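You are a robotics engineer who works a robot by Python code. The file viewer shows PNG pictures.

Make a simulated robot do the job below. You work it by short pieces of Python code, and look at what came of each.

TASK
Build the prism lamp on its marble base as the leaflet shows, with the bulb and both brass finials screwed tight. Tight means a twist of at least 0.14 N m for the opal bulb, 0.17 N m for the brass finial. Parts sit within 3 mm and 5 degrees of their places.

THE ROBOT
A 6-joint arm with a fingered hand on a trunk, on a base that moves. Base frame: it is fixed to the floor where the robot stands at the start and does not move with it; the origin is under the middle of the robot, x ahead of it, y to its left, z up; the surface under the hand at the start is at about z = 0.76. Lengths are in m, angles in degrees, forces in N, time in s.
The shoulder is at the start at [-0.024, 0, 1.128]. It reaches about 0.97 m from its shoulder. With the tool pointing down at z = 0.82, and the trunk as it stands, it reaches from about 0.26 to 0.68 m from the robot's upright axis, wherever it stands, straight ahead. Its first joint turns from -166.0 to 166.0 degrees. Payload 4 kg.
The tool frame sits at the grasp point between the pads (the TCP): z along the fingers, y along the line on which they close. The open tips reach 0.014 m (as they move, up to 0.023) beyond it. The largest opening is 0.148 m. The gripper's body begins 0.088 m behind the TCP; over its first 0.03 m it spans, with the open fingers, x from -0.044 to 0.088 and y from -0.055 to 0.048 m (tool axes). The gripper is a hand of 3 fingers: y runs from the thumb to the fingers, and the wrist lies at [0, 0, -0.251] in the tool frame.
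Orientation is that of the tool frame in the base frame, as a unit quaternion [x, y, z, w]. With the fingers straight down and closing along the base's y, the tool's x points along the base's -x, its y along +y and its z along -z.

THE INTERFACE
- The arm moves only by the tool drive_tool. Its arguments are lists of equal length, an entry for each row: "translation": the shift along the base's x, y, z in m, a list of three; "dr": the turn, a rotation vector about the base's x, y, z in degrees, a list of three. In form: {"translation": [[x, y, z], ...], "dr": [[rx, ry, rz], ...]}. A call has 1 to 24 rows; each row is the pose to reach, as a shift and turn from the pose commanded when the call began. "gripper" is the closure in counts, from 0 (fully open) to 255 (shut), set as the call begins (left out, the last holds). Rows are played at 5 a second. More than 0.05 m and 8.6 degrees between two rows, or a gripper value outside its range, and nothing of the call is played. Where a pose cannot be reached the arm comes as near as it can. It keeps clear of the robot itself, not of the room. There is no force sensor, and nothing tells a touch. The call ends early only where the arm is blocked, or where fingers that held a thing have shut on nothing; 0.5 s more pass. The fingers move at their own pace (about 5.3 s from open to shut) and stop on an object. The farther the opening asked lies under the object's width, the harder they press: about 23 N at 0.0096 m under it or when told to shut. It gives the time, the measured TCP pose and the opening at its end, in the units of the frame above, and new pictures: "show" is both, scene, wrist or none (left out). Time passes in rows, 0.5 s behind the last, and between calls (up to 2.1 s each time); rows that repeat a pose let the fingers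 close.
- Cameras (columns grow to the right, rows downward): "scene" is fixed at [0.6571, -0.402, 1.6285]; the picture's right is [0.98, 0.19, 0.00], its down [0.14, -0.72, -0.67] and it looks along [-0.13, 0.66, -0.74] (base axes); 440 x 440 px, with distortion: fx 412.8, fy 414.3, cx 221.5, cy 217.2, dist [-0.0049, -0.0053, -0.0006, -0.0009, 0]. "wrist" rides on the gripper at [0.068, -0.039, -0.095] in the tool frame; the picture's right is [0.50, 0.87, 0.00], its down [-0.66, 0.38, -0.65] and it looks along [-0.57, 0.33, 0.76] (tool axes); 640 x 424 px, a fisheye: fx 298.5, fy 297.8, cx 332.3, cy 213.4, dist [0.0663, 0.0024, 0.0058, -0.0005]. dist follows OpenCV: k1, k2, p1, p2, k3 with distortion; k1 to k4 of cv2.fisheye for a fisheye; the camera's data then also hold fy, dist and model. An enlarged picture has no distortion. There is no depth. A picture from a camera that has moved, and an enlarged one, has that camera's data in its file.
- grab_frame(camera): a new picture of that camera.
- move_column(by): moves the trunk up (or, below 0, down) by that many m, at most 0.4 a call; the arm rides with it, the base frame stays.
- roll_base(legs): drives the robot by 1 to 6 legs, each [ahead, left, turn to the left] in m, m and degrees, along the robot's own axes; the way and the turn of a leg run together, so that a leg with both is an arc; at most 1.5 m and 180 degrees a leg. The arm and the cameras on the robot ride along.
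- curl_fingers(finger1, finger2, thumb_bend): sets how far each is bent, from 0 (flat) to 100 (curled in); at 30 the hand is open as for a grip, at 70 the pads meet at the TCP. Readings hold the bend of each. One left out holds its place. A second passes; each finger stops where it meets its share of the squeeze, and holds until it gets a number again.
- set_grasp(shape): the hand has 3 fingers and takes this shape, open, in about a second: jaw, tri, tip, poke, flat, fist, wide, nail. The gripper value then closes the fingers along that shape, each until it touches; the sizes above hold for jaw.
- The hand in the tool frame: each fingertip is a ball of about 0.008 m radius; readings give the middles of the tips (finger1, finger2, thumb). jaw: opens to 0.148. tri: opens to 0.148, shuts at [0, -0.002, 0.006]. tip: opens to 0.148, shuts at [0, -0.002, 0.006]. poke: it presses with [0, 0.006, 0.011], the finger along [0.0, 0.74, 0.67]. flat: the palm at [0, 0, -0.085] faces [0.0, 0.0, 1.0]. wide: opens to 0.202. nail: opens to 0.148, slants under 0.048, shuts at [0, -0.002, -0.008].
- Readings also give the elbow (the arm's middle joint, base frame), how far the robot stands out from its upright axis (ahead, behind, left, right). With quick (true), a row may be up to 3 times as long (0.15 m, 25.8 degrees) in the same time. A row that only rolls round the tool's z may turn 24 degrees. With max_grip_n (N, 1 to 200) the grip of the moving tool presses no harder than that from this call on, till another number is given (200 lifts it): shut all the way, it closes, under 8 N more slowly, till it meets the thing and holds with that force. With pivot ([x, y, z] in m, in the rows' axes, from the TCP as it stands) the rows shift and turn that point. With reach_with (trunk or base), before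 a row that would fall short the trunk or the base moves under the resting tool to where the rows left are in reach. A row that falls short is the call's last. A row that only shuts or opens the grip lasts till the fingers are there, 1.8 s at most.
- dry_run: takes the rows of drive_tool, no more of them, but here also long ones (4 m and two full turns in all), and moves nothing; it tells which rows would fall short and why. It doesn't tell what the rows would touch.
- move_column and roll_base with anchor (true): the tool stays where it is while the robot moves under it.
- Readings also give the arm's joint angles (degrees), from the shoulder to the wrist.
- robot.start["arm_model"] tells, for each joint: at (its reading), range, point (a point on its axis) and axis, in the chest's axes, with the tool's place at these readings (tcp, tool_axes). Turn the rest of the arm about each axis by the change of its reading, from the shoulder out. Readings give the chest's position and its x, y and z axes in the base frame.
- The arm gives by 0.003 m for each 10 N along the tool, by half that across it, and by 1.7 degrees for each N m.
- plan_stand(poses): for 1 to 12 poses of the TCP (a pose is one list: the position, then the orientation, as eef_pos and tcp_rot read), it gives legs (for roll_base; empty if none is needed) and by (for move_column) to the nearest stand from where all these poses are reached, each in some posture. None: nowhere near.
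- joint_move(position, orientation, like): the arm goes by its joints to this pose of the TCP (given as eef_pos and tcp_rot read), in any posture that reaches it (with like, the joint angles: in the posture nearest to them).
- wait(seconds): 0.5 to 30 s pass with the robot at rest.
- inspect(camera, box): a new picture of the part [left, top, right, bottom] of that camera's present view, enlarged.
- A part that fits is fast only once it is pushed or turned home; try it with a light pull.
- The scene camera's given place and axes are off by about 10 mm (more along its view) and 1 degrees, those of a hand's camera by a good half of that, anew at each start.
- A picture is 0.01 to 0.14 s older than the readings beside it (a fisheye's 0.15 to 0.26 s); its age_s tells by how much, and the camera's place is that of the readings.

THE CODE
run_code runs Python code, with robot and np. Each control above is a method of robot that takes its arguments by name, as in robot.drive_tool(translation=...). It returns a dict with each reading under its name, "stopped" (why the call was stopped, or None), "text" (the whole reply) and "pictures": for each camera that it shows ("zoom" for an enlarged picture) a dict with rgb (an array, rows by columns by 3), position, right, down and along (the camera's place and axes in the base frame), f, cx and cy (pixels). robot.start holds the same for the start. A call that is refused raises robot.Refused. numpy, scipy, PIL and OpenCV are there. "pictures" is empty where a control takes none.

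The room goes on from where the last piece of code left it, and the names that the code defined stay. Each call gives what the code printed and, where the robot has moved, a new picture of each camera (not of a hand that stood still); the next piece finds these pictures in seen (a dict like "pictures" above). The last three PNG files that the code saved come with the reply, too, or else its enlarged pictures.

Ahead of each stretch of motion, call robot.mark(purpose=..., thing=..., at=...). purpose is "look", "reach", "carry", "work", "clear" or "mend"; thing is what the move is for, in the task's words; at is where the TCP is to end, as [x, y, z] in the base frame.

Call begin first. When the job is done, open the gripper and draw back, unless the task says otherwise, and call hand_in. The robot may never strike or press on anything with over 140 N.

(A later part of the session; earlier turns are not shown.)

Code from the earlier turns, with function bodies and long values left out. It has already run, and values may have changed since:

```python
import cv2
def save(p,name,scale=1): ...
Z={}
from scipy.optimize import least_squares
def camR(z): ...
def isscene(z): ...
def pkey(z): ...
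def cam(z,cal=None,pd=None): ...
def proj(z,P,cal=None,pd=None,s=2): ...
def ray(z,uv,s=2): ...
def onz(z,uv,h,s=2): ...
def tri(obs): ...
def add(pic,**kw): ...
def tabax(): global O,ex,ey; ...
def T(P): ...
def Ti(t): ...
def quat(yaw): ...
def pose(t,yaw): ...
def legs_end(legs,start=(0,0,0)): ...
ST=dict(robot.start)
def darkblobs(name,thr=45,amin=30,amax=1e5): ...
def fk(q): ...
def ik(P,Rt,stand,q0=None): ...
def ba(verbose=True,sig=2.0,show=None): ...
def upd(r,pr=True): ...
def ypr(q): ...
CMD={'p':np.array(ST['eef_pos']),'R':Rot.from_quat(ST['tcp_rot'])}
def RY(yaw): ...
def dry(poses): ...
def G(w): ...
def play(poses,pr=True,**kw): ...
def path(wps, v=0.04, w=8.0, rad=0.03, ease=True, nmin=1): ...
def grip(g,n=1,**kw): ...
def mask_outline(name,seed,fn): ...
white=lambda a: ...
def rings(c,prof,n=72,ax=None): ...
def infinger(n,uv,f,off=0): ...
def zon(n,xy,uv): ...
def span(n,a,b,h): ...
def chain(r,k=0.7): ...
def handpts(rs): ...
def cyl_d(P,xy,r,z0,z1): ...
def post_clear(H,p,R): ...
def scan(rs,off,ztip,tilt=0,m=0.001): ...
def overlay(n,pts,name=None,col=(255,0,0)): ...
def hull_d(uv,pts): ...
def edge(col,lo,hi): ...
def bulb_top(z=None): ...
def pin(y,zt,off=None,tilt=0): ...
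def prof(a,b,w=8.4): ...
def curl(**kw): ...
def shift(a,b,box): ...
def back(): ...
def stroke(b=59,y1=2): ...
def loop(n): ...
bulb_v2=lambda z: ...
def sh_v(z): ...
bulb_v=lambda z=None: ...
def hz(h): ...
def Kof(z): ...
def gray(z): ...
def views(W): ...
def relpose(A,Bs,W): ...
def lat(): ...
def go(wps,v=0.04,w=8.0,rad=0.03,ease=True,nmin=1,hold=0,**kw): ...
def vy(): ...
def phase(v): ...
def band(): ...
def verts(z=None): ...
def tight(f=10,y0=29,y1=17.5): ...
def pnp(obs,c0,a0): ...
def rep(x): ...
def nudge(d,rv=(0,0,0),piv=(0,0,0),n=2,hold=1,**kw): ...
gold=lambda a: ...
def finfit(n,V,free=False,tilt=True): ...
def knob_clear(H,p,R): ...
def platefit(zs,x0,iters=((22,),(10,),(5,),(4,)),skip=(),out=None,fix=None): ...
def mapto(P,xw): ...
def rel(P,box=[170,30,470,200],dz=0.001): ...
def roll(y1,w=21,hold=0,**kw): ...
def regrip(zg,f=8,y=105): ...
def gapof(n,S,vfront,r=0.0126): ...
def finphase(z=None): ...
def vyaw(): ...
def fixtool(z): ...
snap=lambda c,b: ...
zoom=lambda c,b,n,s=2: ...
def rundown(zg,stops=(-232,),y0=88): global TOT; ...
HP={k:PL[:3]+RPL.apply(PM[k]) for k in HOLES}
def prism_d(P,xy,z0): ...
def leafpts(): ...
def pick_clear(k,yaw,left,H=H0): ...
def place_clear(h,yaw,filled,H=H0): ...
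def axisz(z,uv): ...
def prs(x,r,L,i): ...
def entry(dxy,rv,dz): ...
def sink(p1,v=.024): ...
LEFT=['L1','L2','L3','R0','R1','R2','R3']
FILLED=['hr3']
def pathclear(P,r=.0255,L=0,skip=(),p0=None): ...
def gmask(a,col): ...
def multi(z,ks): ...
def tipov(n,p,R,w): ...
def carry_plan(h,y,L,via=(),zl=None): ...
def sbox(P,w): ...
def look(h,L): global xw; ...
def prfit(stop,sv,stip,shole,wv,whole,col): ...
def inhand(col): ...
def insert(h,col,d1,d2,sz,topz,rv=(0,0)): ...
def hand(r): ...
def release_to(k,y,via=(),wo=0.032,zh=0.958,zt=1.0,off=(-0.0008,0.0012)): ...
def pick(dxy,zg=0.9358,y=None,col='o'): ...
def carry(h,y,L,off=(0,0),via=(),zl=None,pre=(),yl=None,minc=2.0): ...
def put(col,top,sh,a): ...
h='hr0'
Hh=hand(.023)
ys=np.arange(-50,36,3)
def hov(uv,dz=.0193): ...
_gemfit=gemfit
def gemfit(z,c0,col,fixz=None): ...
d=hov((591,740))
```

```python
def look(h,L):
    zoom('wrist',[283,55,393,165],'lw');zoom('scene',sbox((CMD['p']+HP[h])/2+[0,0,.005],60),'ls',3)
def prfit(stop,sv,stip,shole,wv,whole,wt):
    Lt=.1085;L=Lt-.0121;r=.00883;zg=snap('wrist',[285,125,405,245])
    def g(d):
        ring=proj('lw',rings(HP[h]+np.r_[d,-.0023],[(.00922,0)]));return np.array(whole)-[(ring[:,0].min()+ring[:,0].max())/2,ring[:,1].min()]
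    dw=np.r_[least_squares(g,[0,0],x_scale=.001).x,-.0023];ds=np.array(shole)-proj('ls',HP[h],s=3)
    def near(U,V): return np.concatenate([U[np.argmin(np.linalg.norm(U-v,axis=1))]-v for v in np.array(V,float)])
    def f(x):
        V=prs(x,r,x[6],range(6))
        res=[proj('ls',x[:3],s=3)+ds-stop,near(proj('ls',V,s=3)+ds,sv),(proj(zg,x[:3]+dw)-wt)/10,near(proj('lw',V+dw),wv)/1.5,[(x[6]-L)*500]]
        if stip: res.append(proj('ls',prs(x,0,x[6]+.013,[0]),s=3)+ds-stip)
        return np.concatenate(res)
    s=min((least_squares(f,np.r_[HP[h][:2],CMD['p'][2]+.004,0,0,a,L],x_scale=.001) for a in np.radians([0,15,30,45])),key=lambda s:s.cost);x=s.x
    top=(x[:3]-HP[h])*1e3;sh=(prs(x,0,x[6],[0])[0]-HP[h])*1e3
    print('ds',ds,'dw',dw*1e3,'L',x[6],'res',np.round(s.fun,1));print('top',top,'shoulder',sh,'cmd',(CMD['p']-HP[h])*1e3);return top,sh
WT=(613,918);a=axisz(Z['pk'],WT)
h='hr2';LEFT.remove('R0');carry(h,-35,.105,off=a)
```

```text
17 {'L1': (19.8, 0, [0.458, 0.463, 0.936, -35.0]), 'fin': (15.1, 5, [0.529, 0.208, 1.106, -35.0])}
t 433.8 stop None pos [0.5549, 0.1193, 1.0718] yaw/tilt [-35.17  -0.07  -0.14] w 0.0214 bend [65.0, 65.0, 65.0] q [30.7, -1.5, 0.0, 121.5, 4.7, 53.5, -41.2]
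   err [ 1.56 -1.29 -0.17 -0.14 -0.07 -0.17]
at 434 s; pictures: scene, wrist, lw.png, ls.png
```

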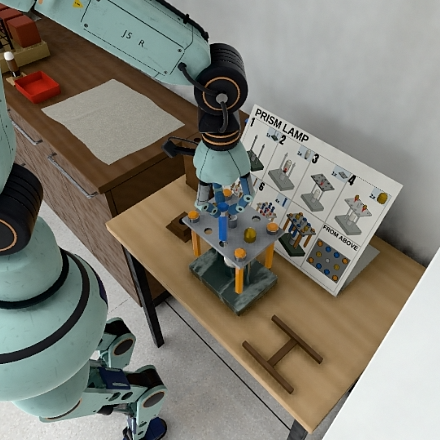

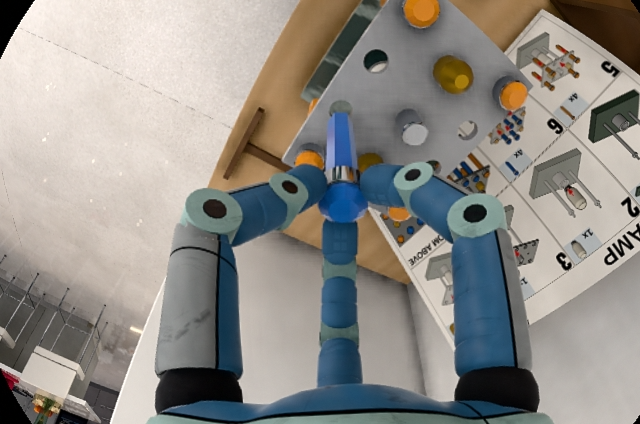

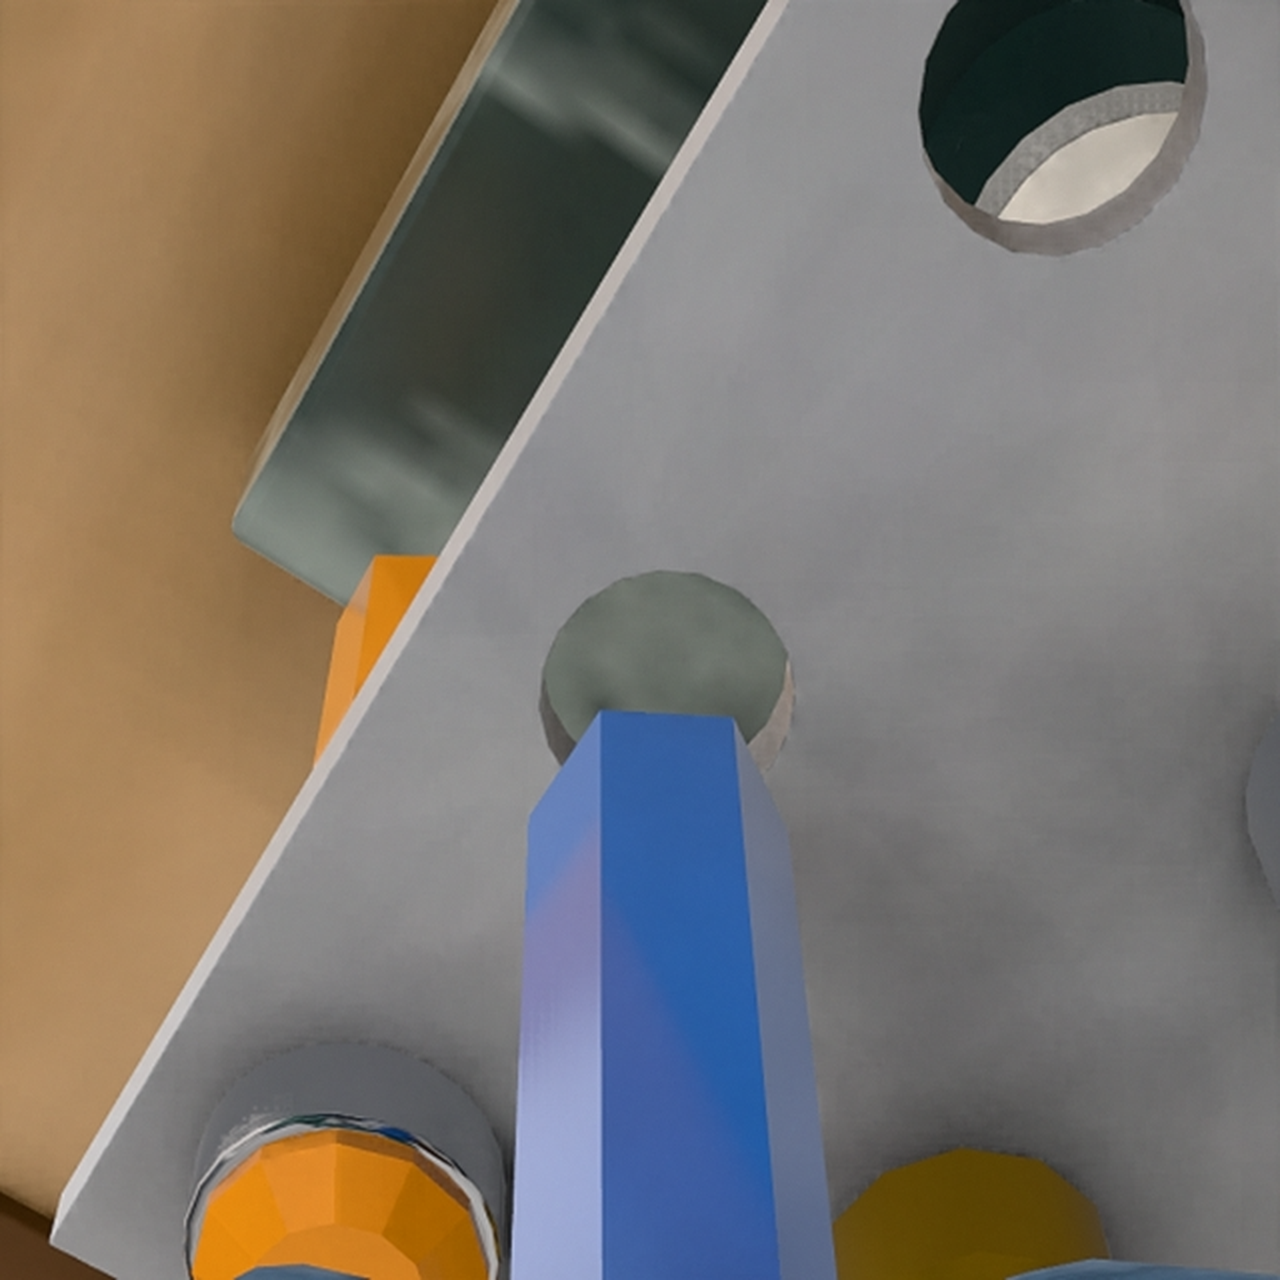

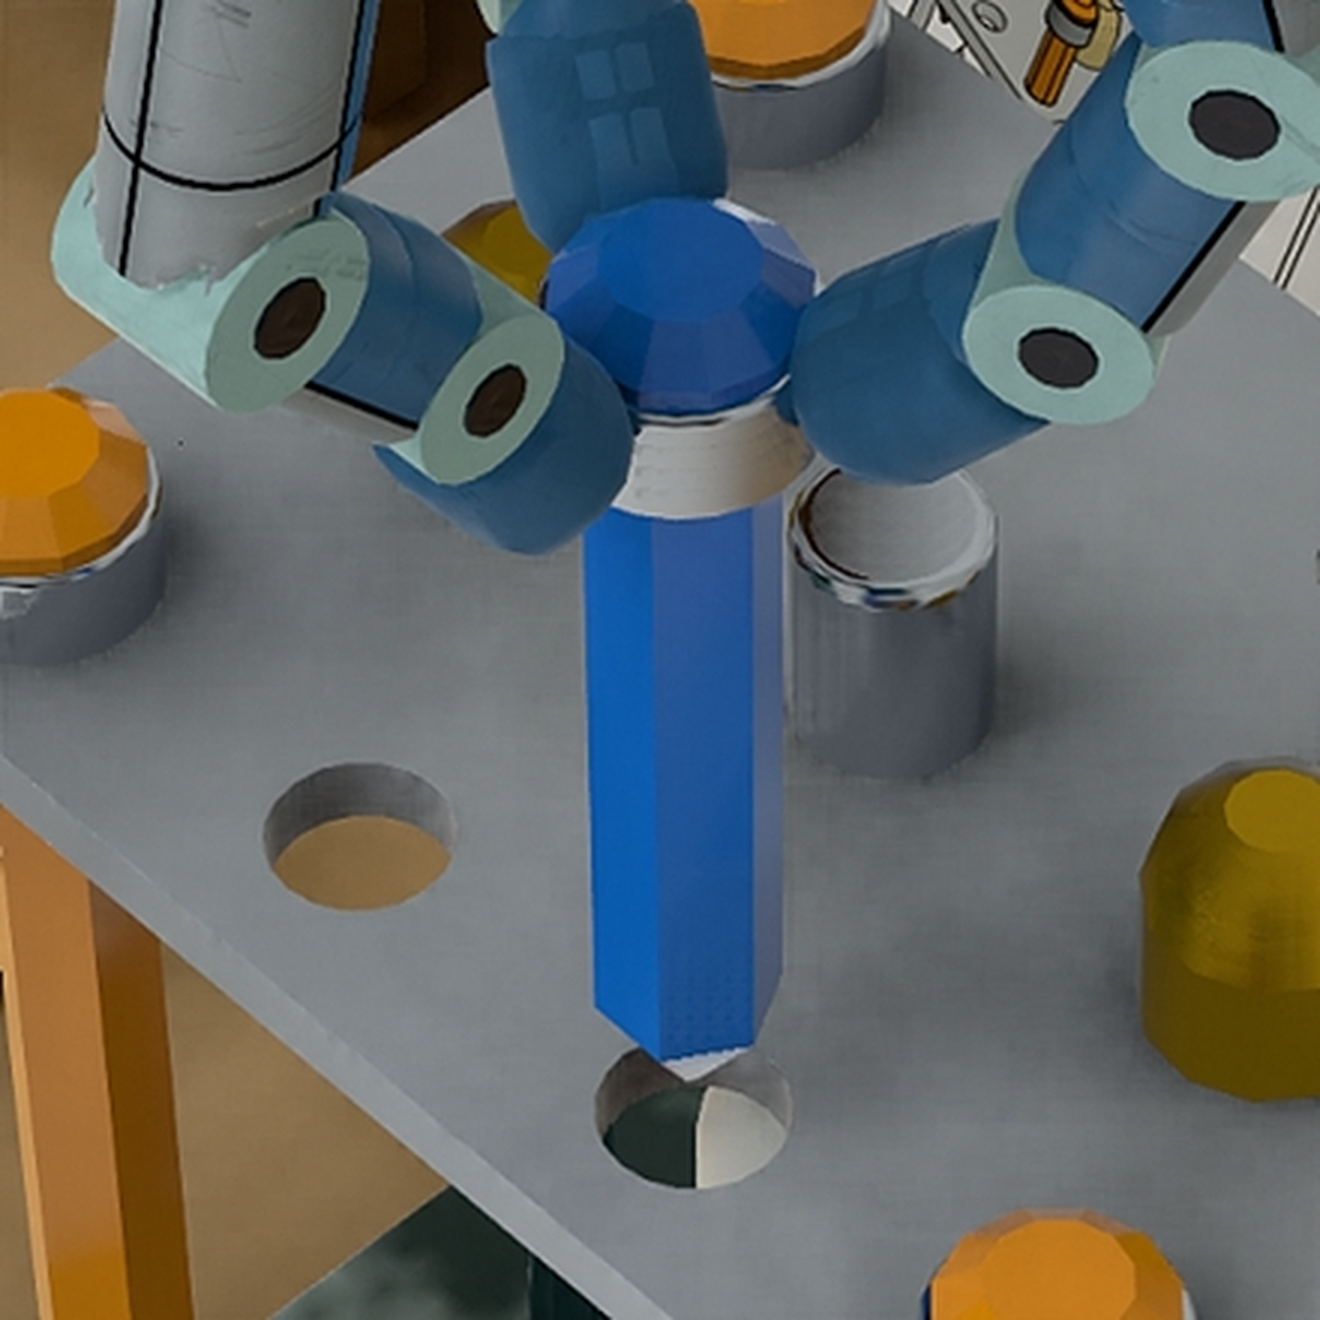

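```python
top,sh=prfit((680,260),[(595,1006),(662,1061),(754,1046),(782,972)],(690,1082),(694,1112),[(529,817),(600,711),(735,717),(791,829)],(667,570),WT)
put('b',top,sh,a)
```

```text
ds [0.5911 4.5834] dw [ 2.2058 -0.2371 -2.3   ] L 0.09581437638503089 res [ 1.  -0.4  2.2 -2.2 -0.1 -0.7  3.6 -1.8  5.6 -0.   0.2 -2.  -3.5 -5.3 -1.7 -5.8 -2.8 -3.4 -4.7 -1.1 -0.3  3.9 -4.9]
top [  0.3189  -1.125  115.6115] shoulder [ 0.286  -1.2326 19.7972] cmd [ -1.4169  -1.8735 113.    ]
t 435.2 stop None pos [0.5546, 0.1218, 1.0422] yaw/tilt [-35.17  -0.18  -0.18] w 0.0219 bend [65.0, 65.0, 64.0] q [30.0, 1.0, 0.0, 123.9, 4.8, 48.6, -40.9]
   err [ 1.55 -0.02 -0.97 -0.18 -0.18 -0.17]
in hand [-0.1291 -0.1991 -4.1904] [-0.1223 -0.1886 -3.3921]
t 436.8 stop None pos [0.5537, 0.1214, 0.9754] yaw/tilt [-35.17  -0.07  -0.14] w 0.0216 bend [65.0, 65.0, 65.0] q [29.3, 8.2, 0.0, 128.5, 5.9, 36.8, -41.8]
   err [ 0.58  0.02  1.7  -0.14 -0.07 -0.17]
at 437 s; pictures: scene, wrist, sa.png, ss.png
```

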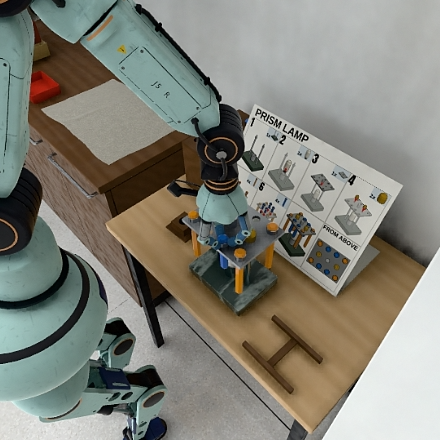

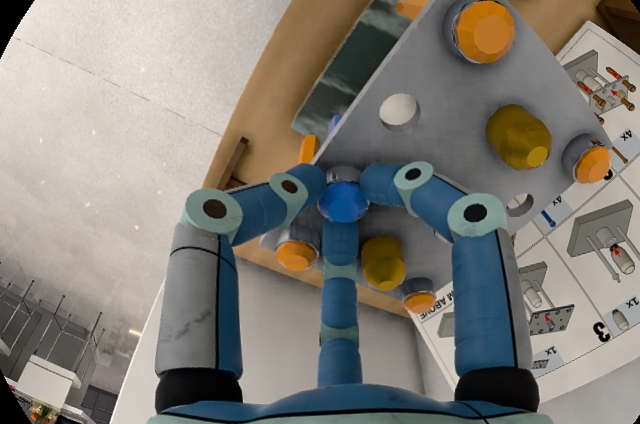

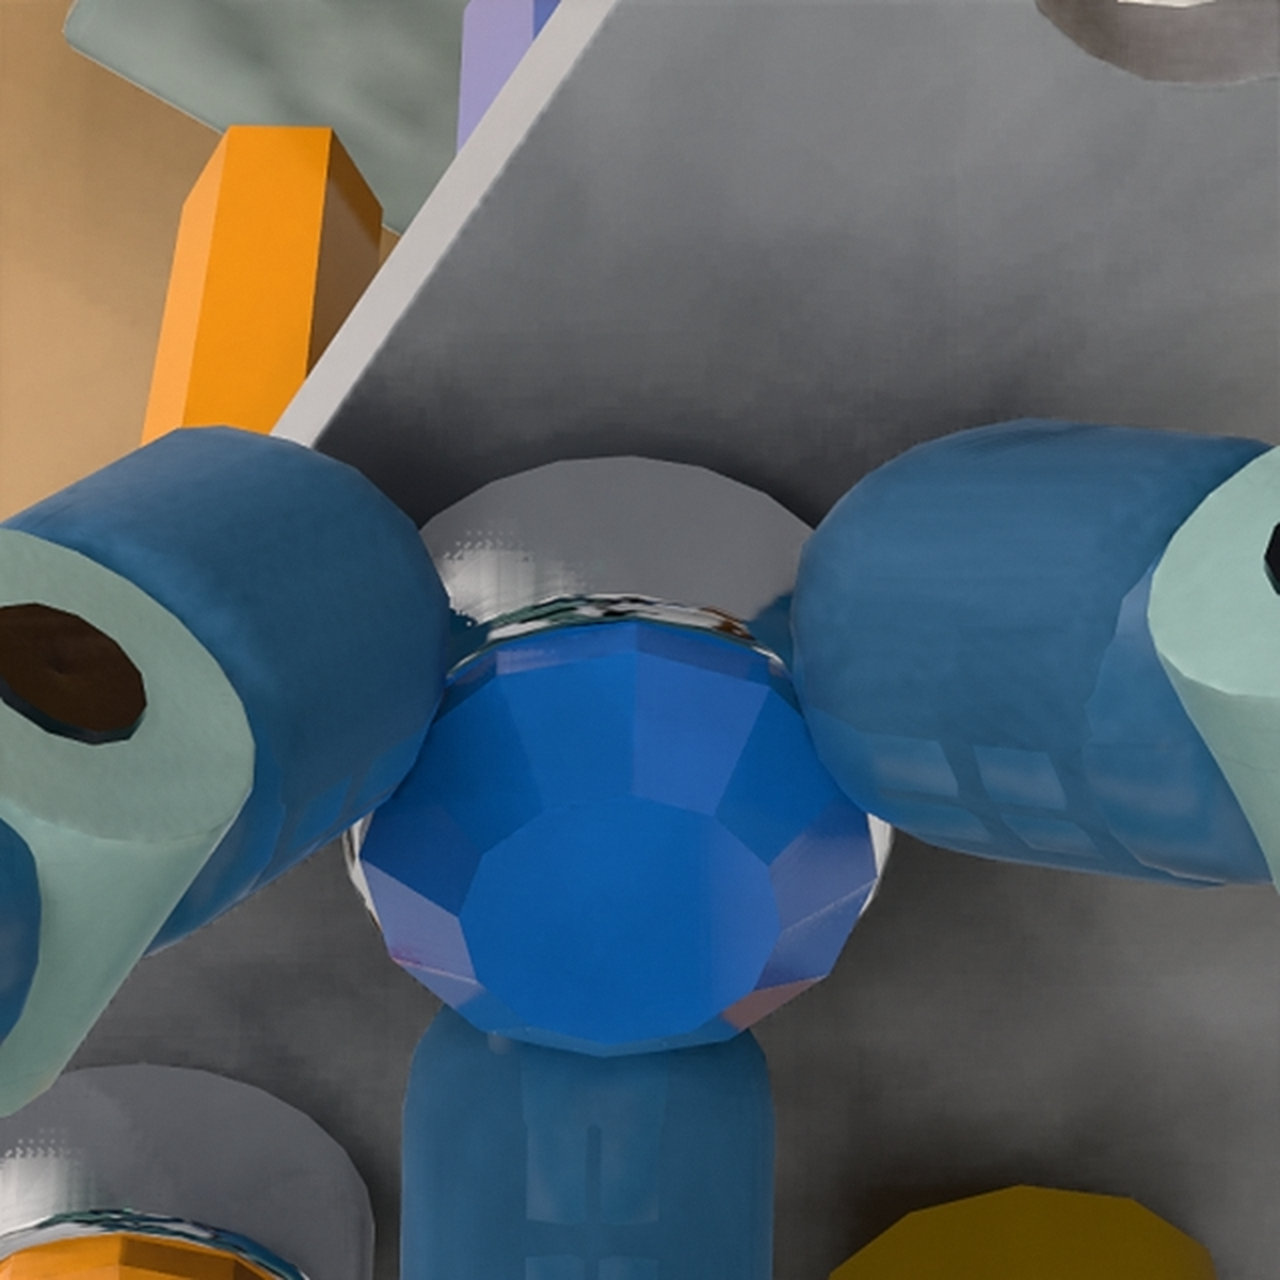

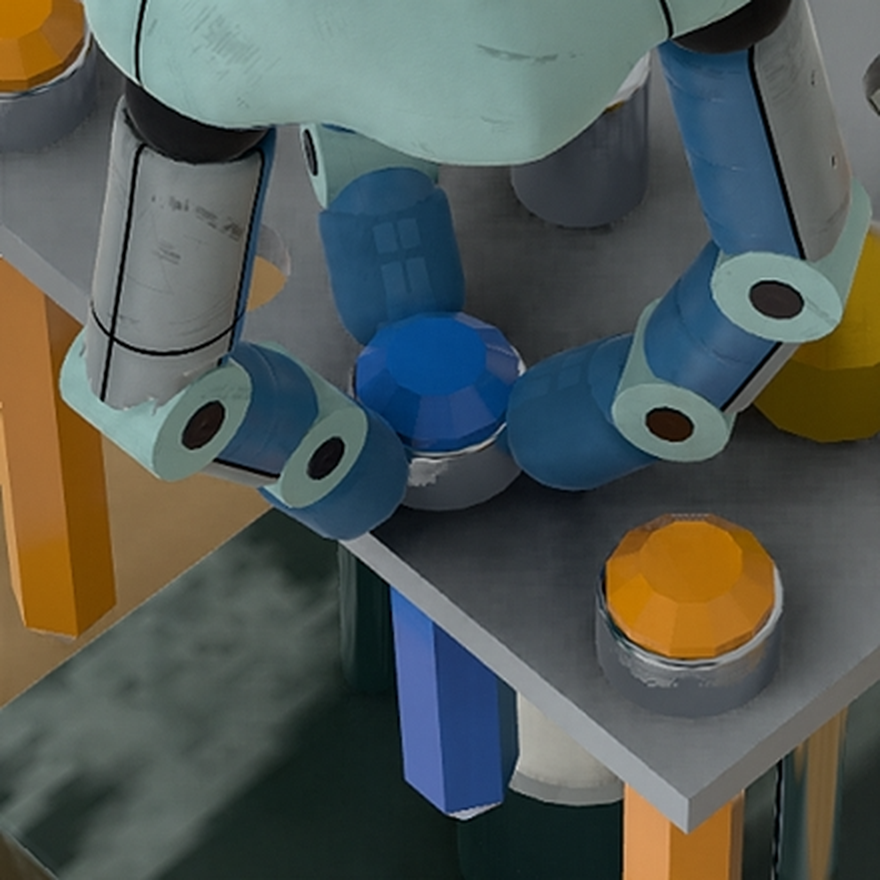

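```python
FILLED.append('hr2');print((onz('ss',(436,354),HP[h][2]+.018)-HP[h])*1e3)
d=release_to('L1',-37,wo=0.031,off=(-0.0012,0.0006))
```

```text
[-1.6903  1.4786 18.    ]
{'knob': (14.6, 0, [0.553, 0.121, 0.974, -35.0]), 'hr3': (4.7, 1, [0.553, 0.121, 0.974, -35.0]), 'hr2': (1.5, 1, [0.553, 0.121, 0.976, -35.0]), 'fin': (8.6, 1, [0.553, 0.121, 0.974, -35.0]), 'L1': (11.8, 1, [0.446, 0.533, 0.958, -37.0])}
t 441.2 stop None pos [0.447, 0.533, 0.9576] yaw/tilt [-36.83  -0.07   0.22] w 0.0317 bend [62.0, 62.0, 61.0] q [-19.0, 35.3, 0.0, 83.0, -3.1, 54.5, 14.3]
   err [ 0.73 -0.31 -0.4   0.22 -0.07  0.17]
gem-tcp [ -1.5571  -0.4465 -16.7923] 0.96 prior [  1.2   -0.6  -19.23]
at 441 s; pictures: scene, wrist, hvs_o.png, hv.png
```

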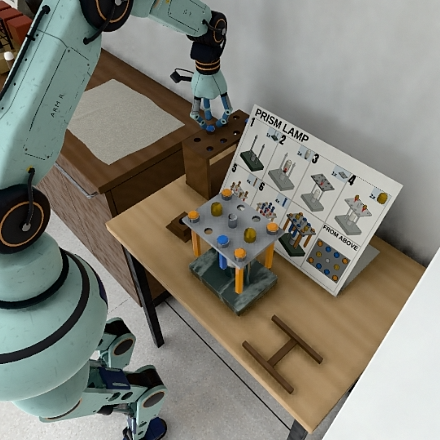

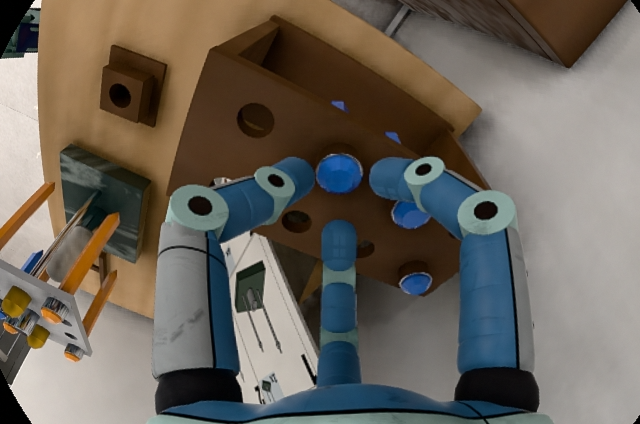

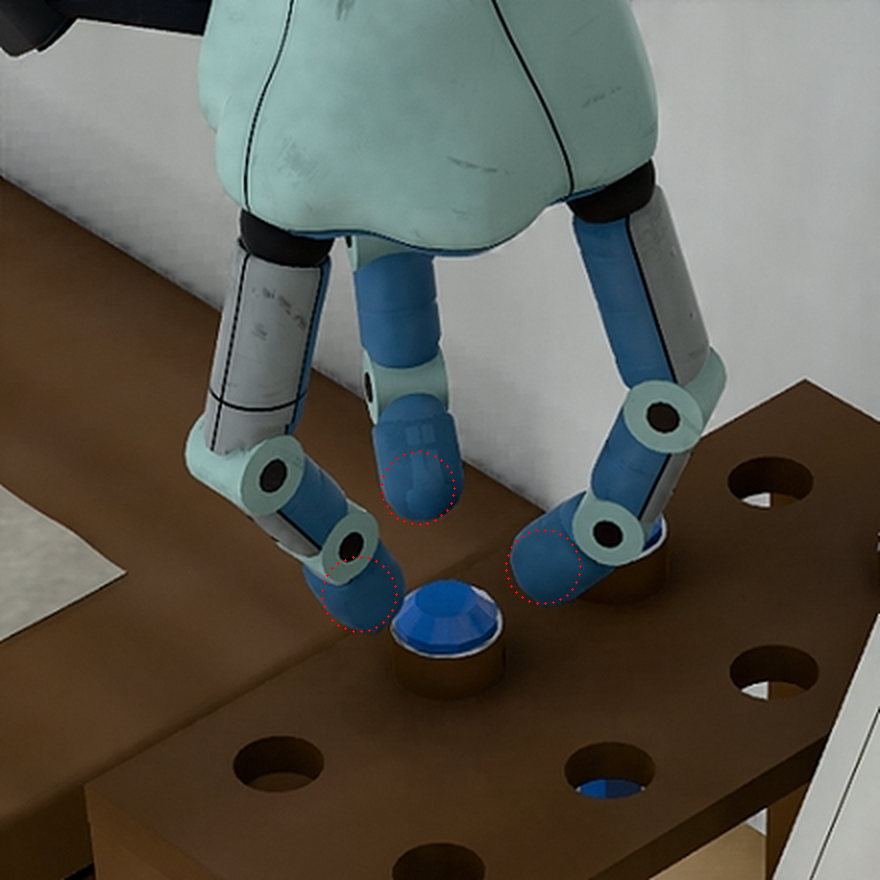

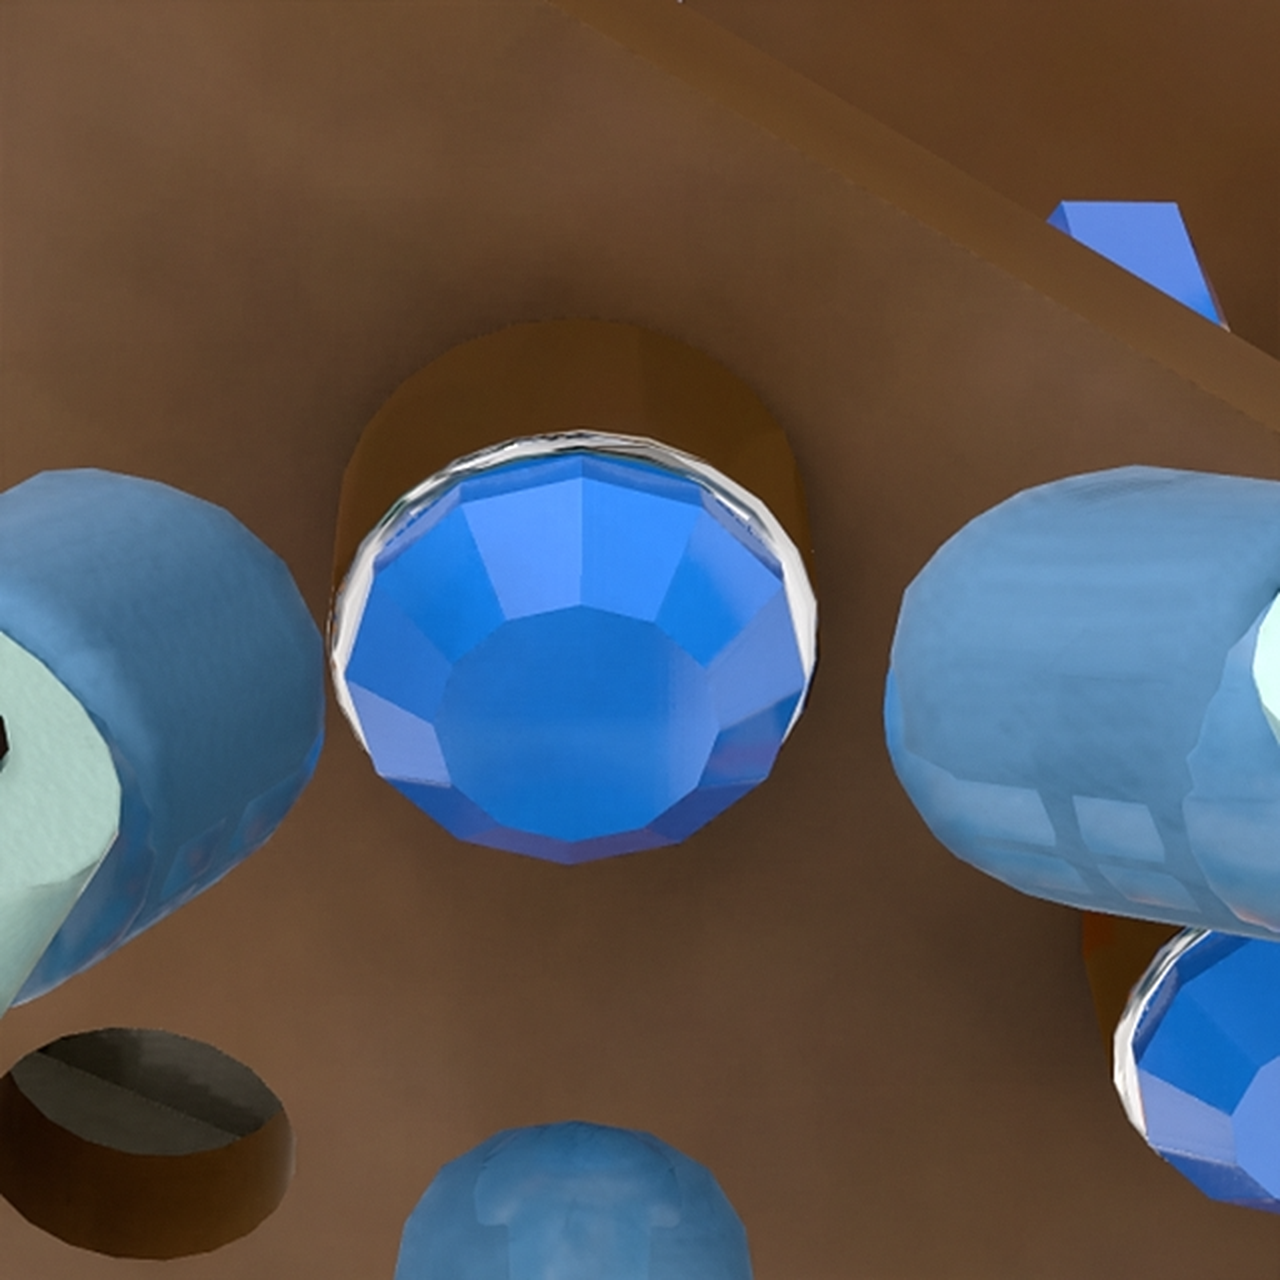

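```python
d=hov((577,722),.0188)
a=pick(d,0.936,col='b')
assert -5.8<a[2]<-1.8 and 0.017<ST['width']<0.024
h='hr1';LEFT.remove('L1');carry(h,-38,.105,off=(0,0))
```

```text
gem-tcp [ -0.3121  -0.4872 -18.8   ]
t 442.5 stop None pos [0.4461, 0.5324, 0.935] yaw/tilt [-36.83  -0.07   0.22] w 0.0317 bend [62.0, 62.0, 61.0] q [-18.9, 37.0, 0.0, 84.0, -3.2, 51.9, 14.4]
   err [ 0.14 -0.42 -1.    0.22 -0.07  0.17]
t 443.7 stop None pos [0.4461, 0.5323, 0.9349] yaw/tilt [-36.83  -0.07   0.22] w 0.0226 bend [65.0, 65.0, 64.0] q [-18.9, 37.0, 0.0, 84.0, -3.2, 51.9, 14.4]
   err [ 0.14 -0.52 -1.1   0.22 -0.07  0.17]
[[0.0151, 0.0093, 0.0049], [-0.0156, 0.0083, 0.0049], [-0.0001, -0.0159, 0.0045]]
in hand [-0.1268 -0.1956 -3.9251]
18 {}
t 447.7 stop None pos [0.5164, 0.1491, 1.0709] yaw/tilt [-37.81  -0.22   0.29] w 0.0225 bend [65.0, 65.0, 64.0] q [23.9, -5.6, 0.0, 125.8, 4.0, 52.8, -31.6]
   err [ 0.02  0.38 -0.96  0.29 -0.22  0.19]
at 448 s; pictures: scene, wrist, pk.png, lw.png, ls.png
```

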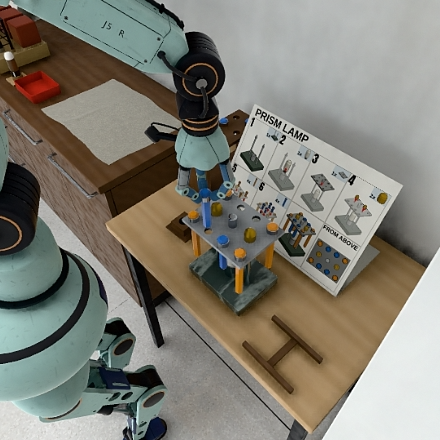

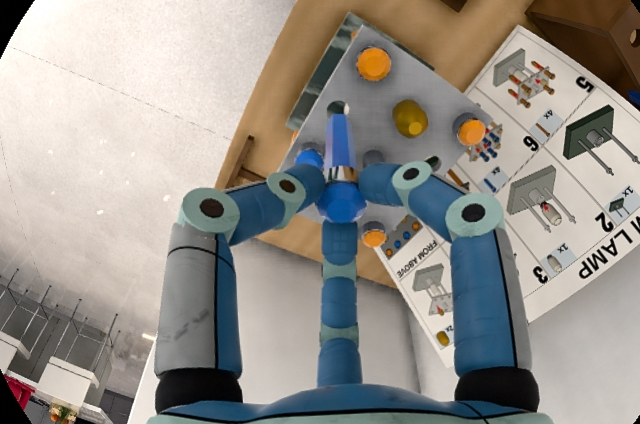

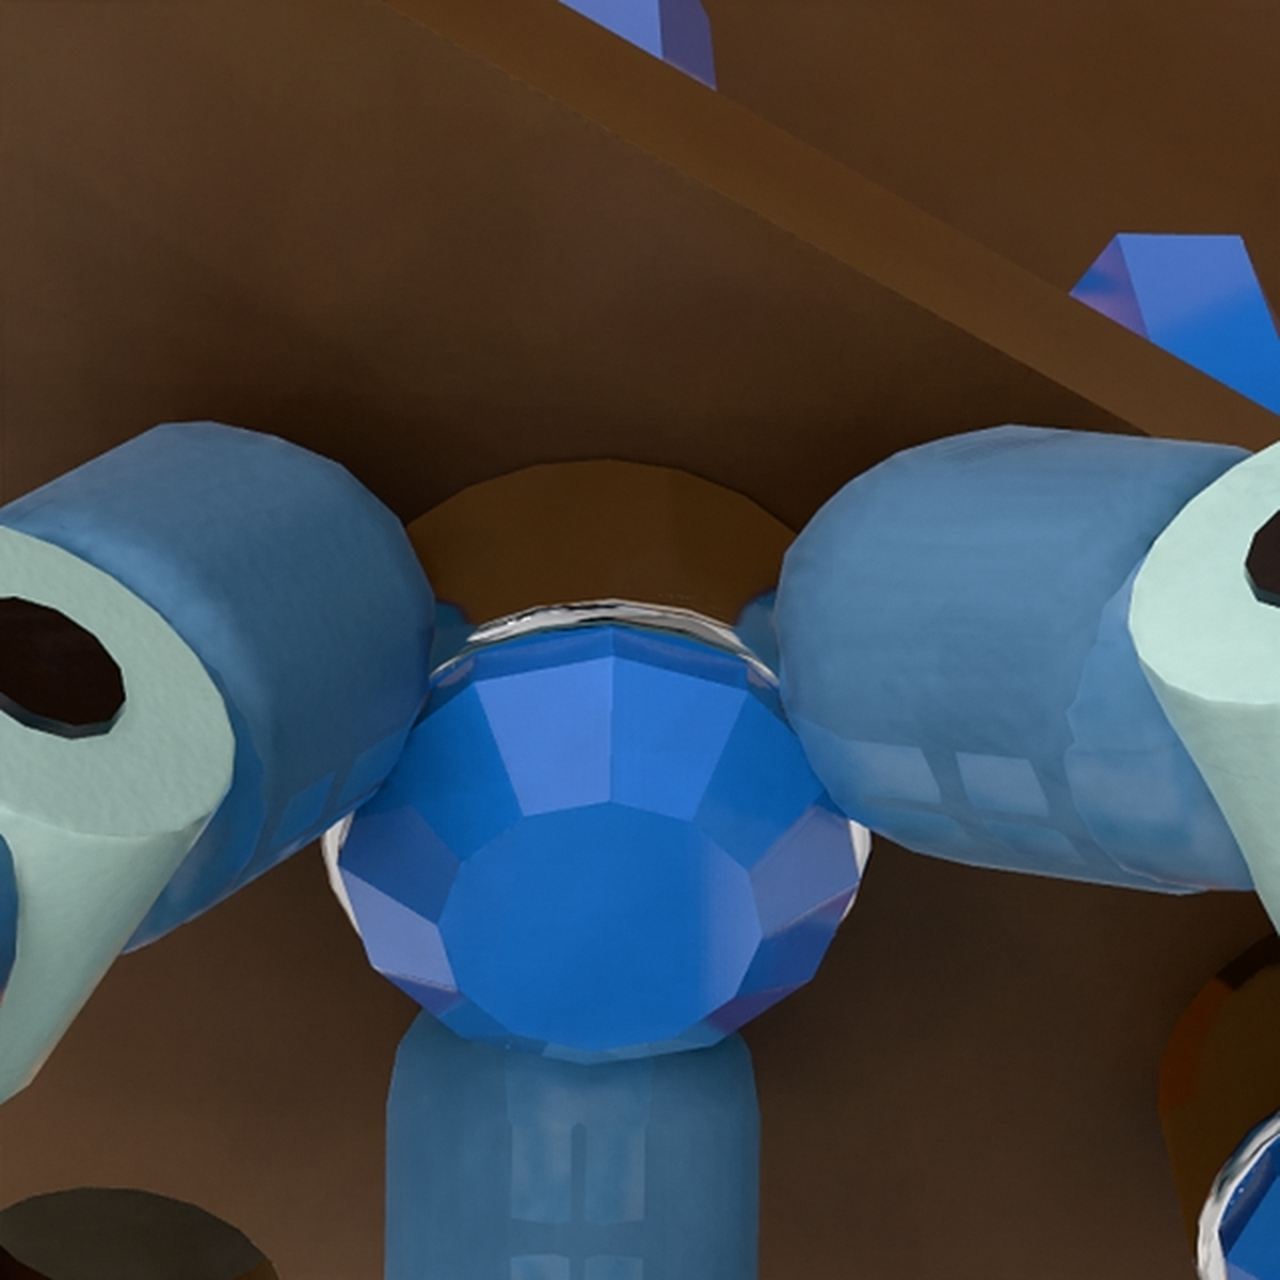

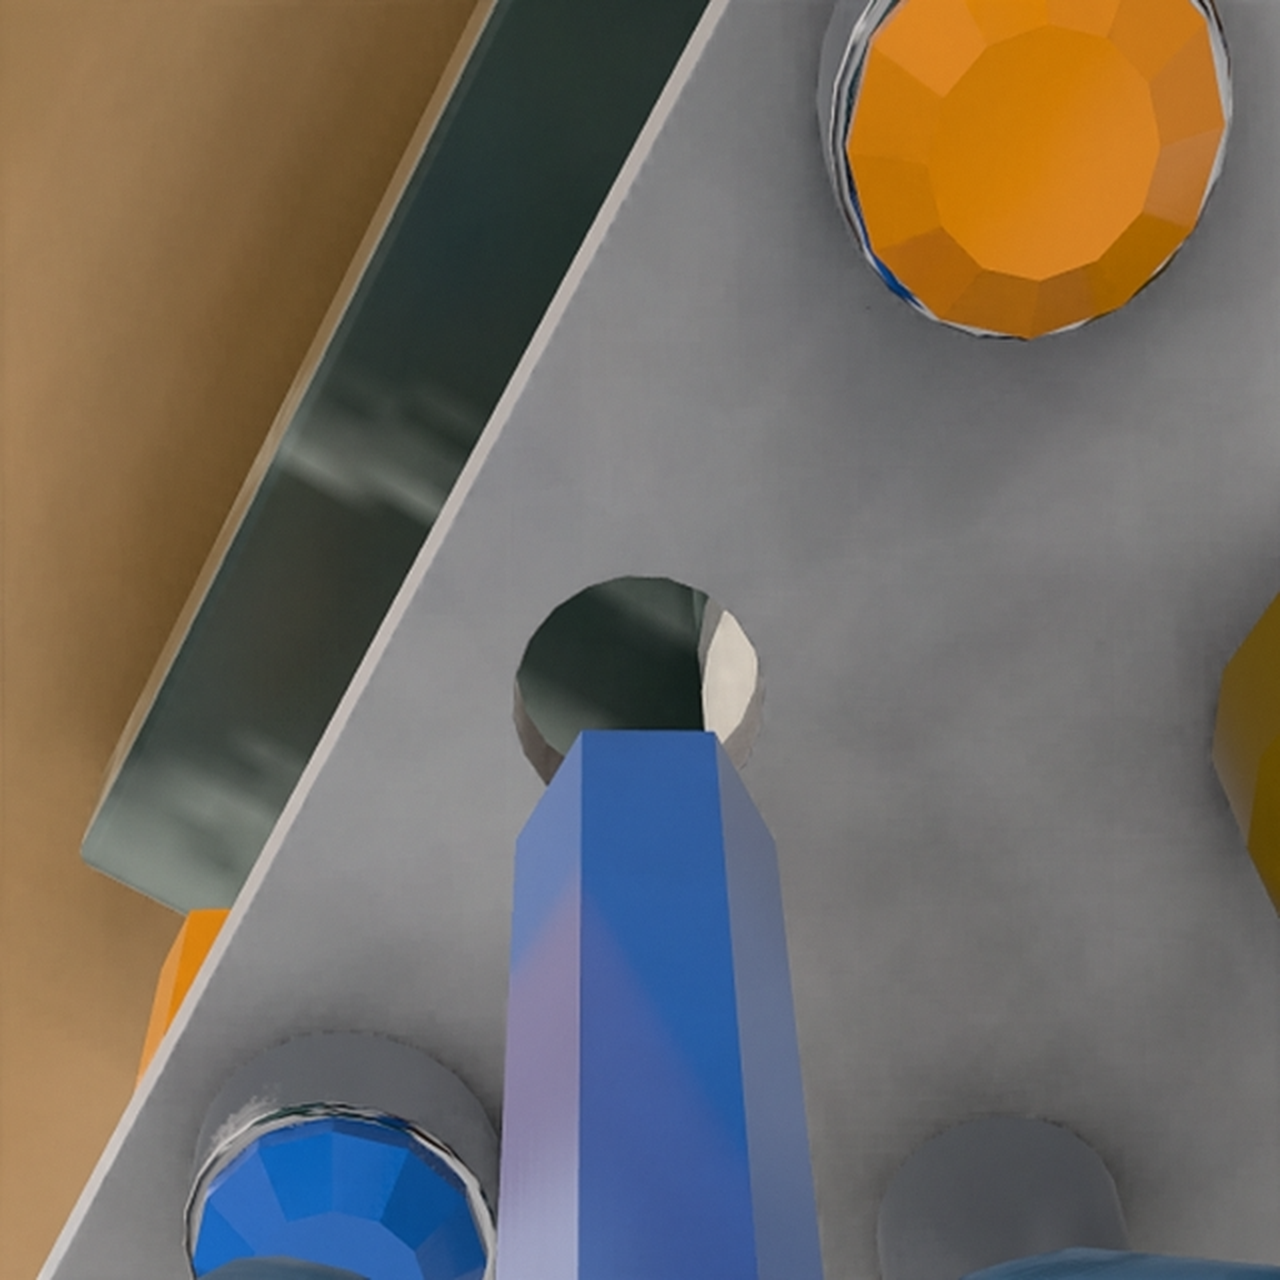

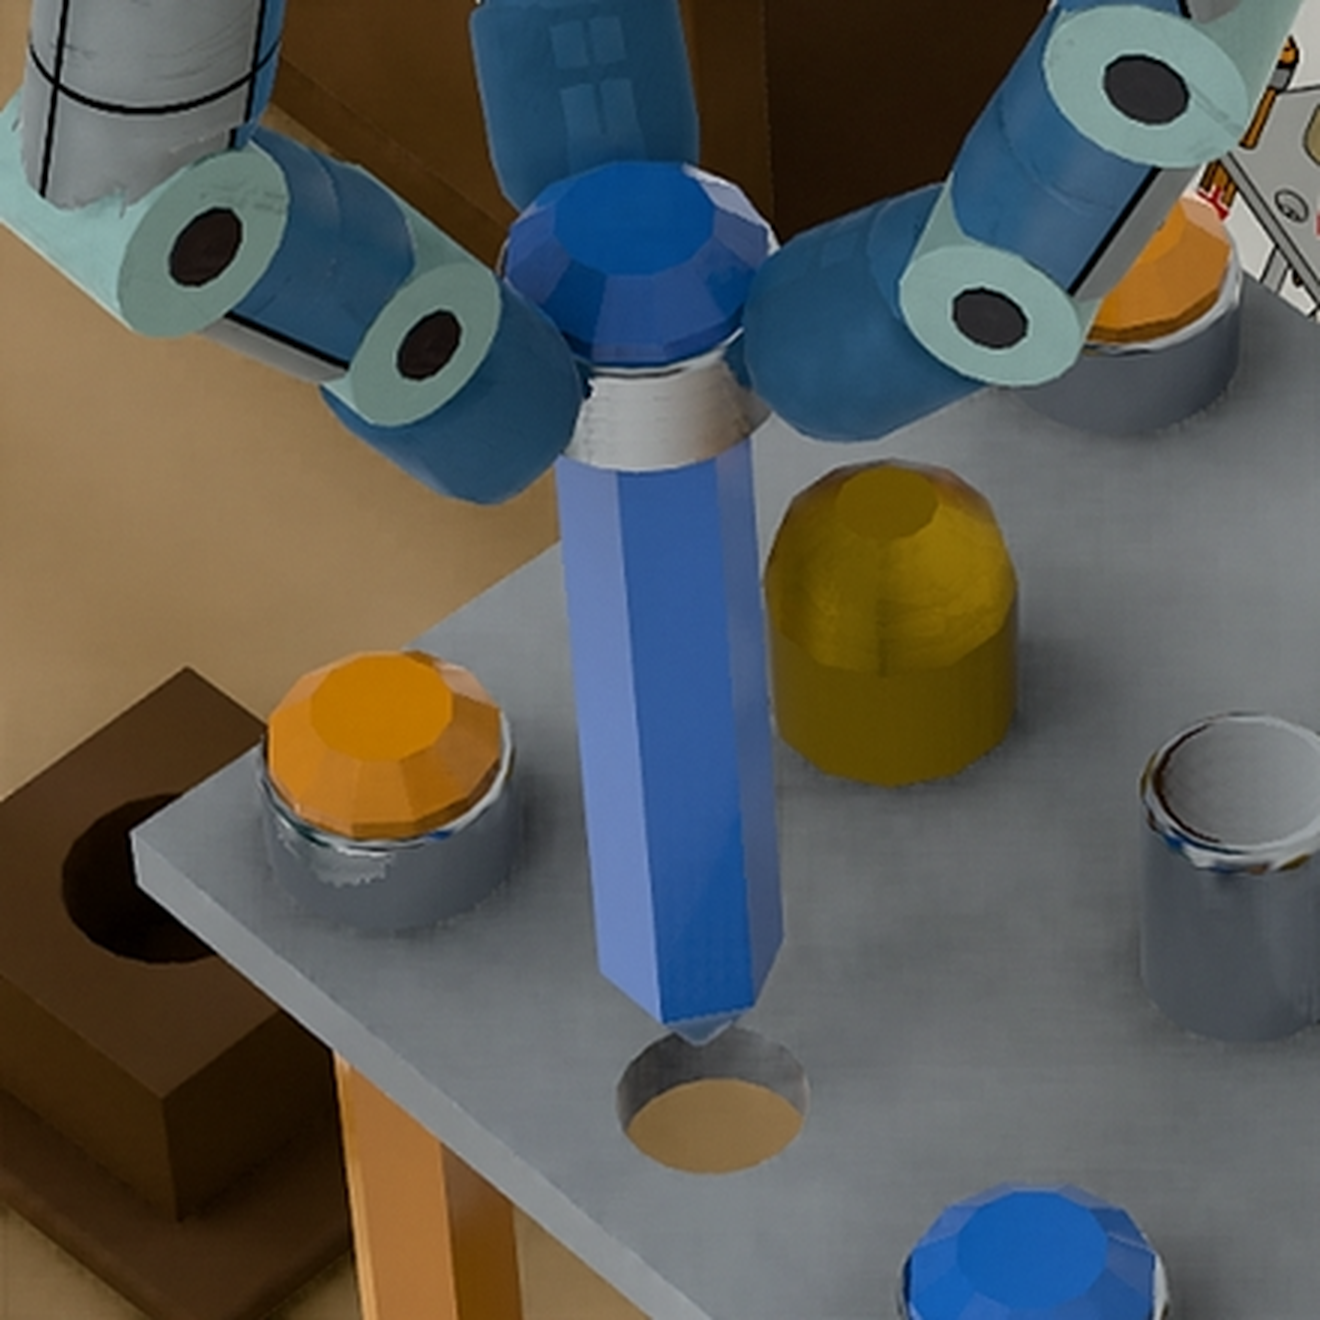

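```python
WT=(600,928)
top,sh=prfit((634,219),[(600,970),(662,1023),(753,1009),(784,941)],(699,1046),(712,1099),[(516,840),(582,731),(716,732),(777,842)],(640,575),WT)
put('b',top,sh,a)
```

```text
ds [-0.0328  1.5825] dw [-0.3948 -0.1842 -2.3   ] L 0.09571103504848125 res [  2.1  -0.8   5.9  -5.2   1.9  -3.5   5.2  -3.1   9.4  -3.1  -2.2  -3.2  -9.3 -11.6  -4.4 -11.1  -4.2  -5.6  -8.4  -1.2  -0.3   8.5  -4.5]
top [ -1.8359  -1.1068 117.9749] shoulder [-0.161  -0.7513 22.2792] cmd [ -1.4  -1.2 113. ]
t 449.0 stop None pos [0.5183, 0.15, 1.0404] yaw/tilt [-37.92   0.8    0.15] w 0.0225 bend [65.0, 65.0, 64.0] q [23.8, -1.7, 0.0, 127.4, 4.5, 48.3, -32.0]
   err [ 0.09  0.17 -0.18  0.37 -0.21  0.08]
in hand [-0.1268 -0.1956 -3.9251] [-0.1268 -0.1956 -3.9251]
t 450.5 stop None pos [0.5173, 0.1502, 0.9743] yaw/tilt [-37.81   0.8    0.15] w 0.0229 bend [65.0, 65.0, 64.0] q [23.2, 6.0, 0.0, 131.7, 5.6, 36.3, -32.9]
   err [-0.91  0.37  0.87  0.37 -0.21  0.19]
at 451 s; pictures: scene, wrist, sa.png, ss.png
```

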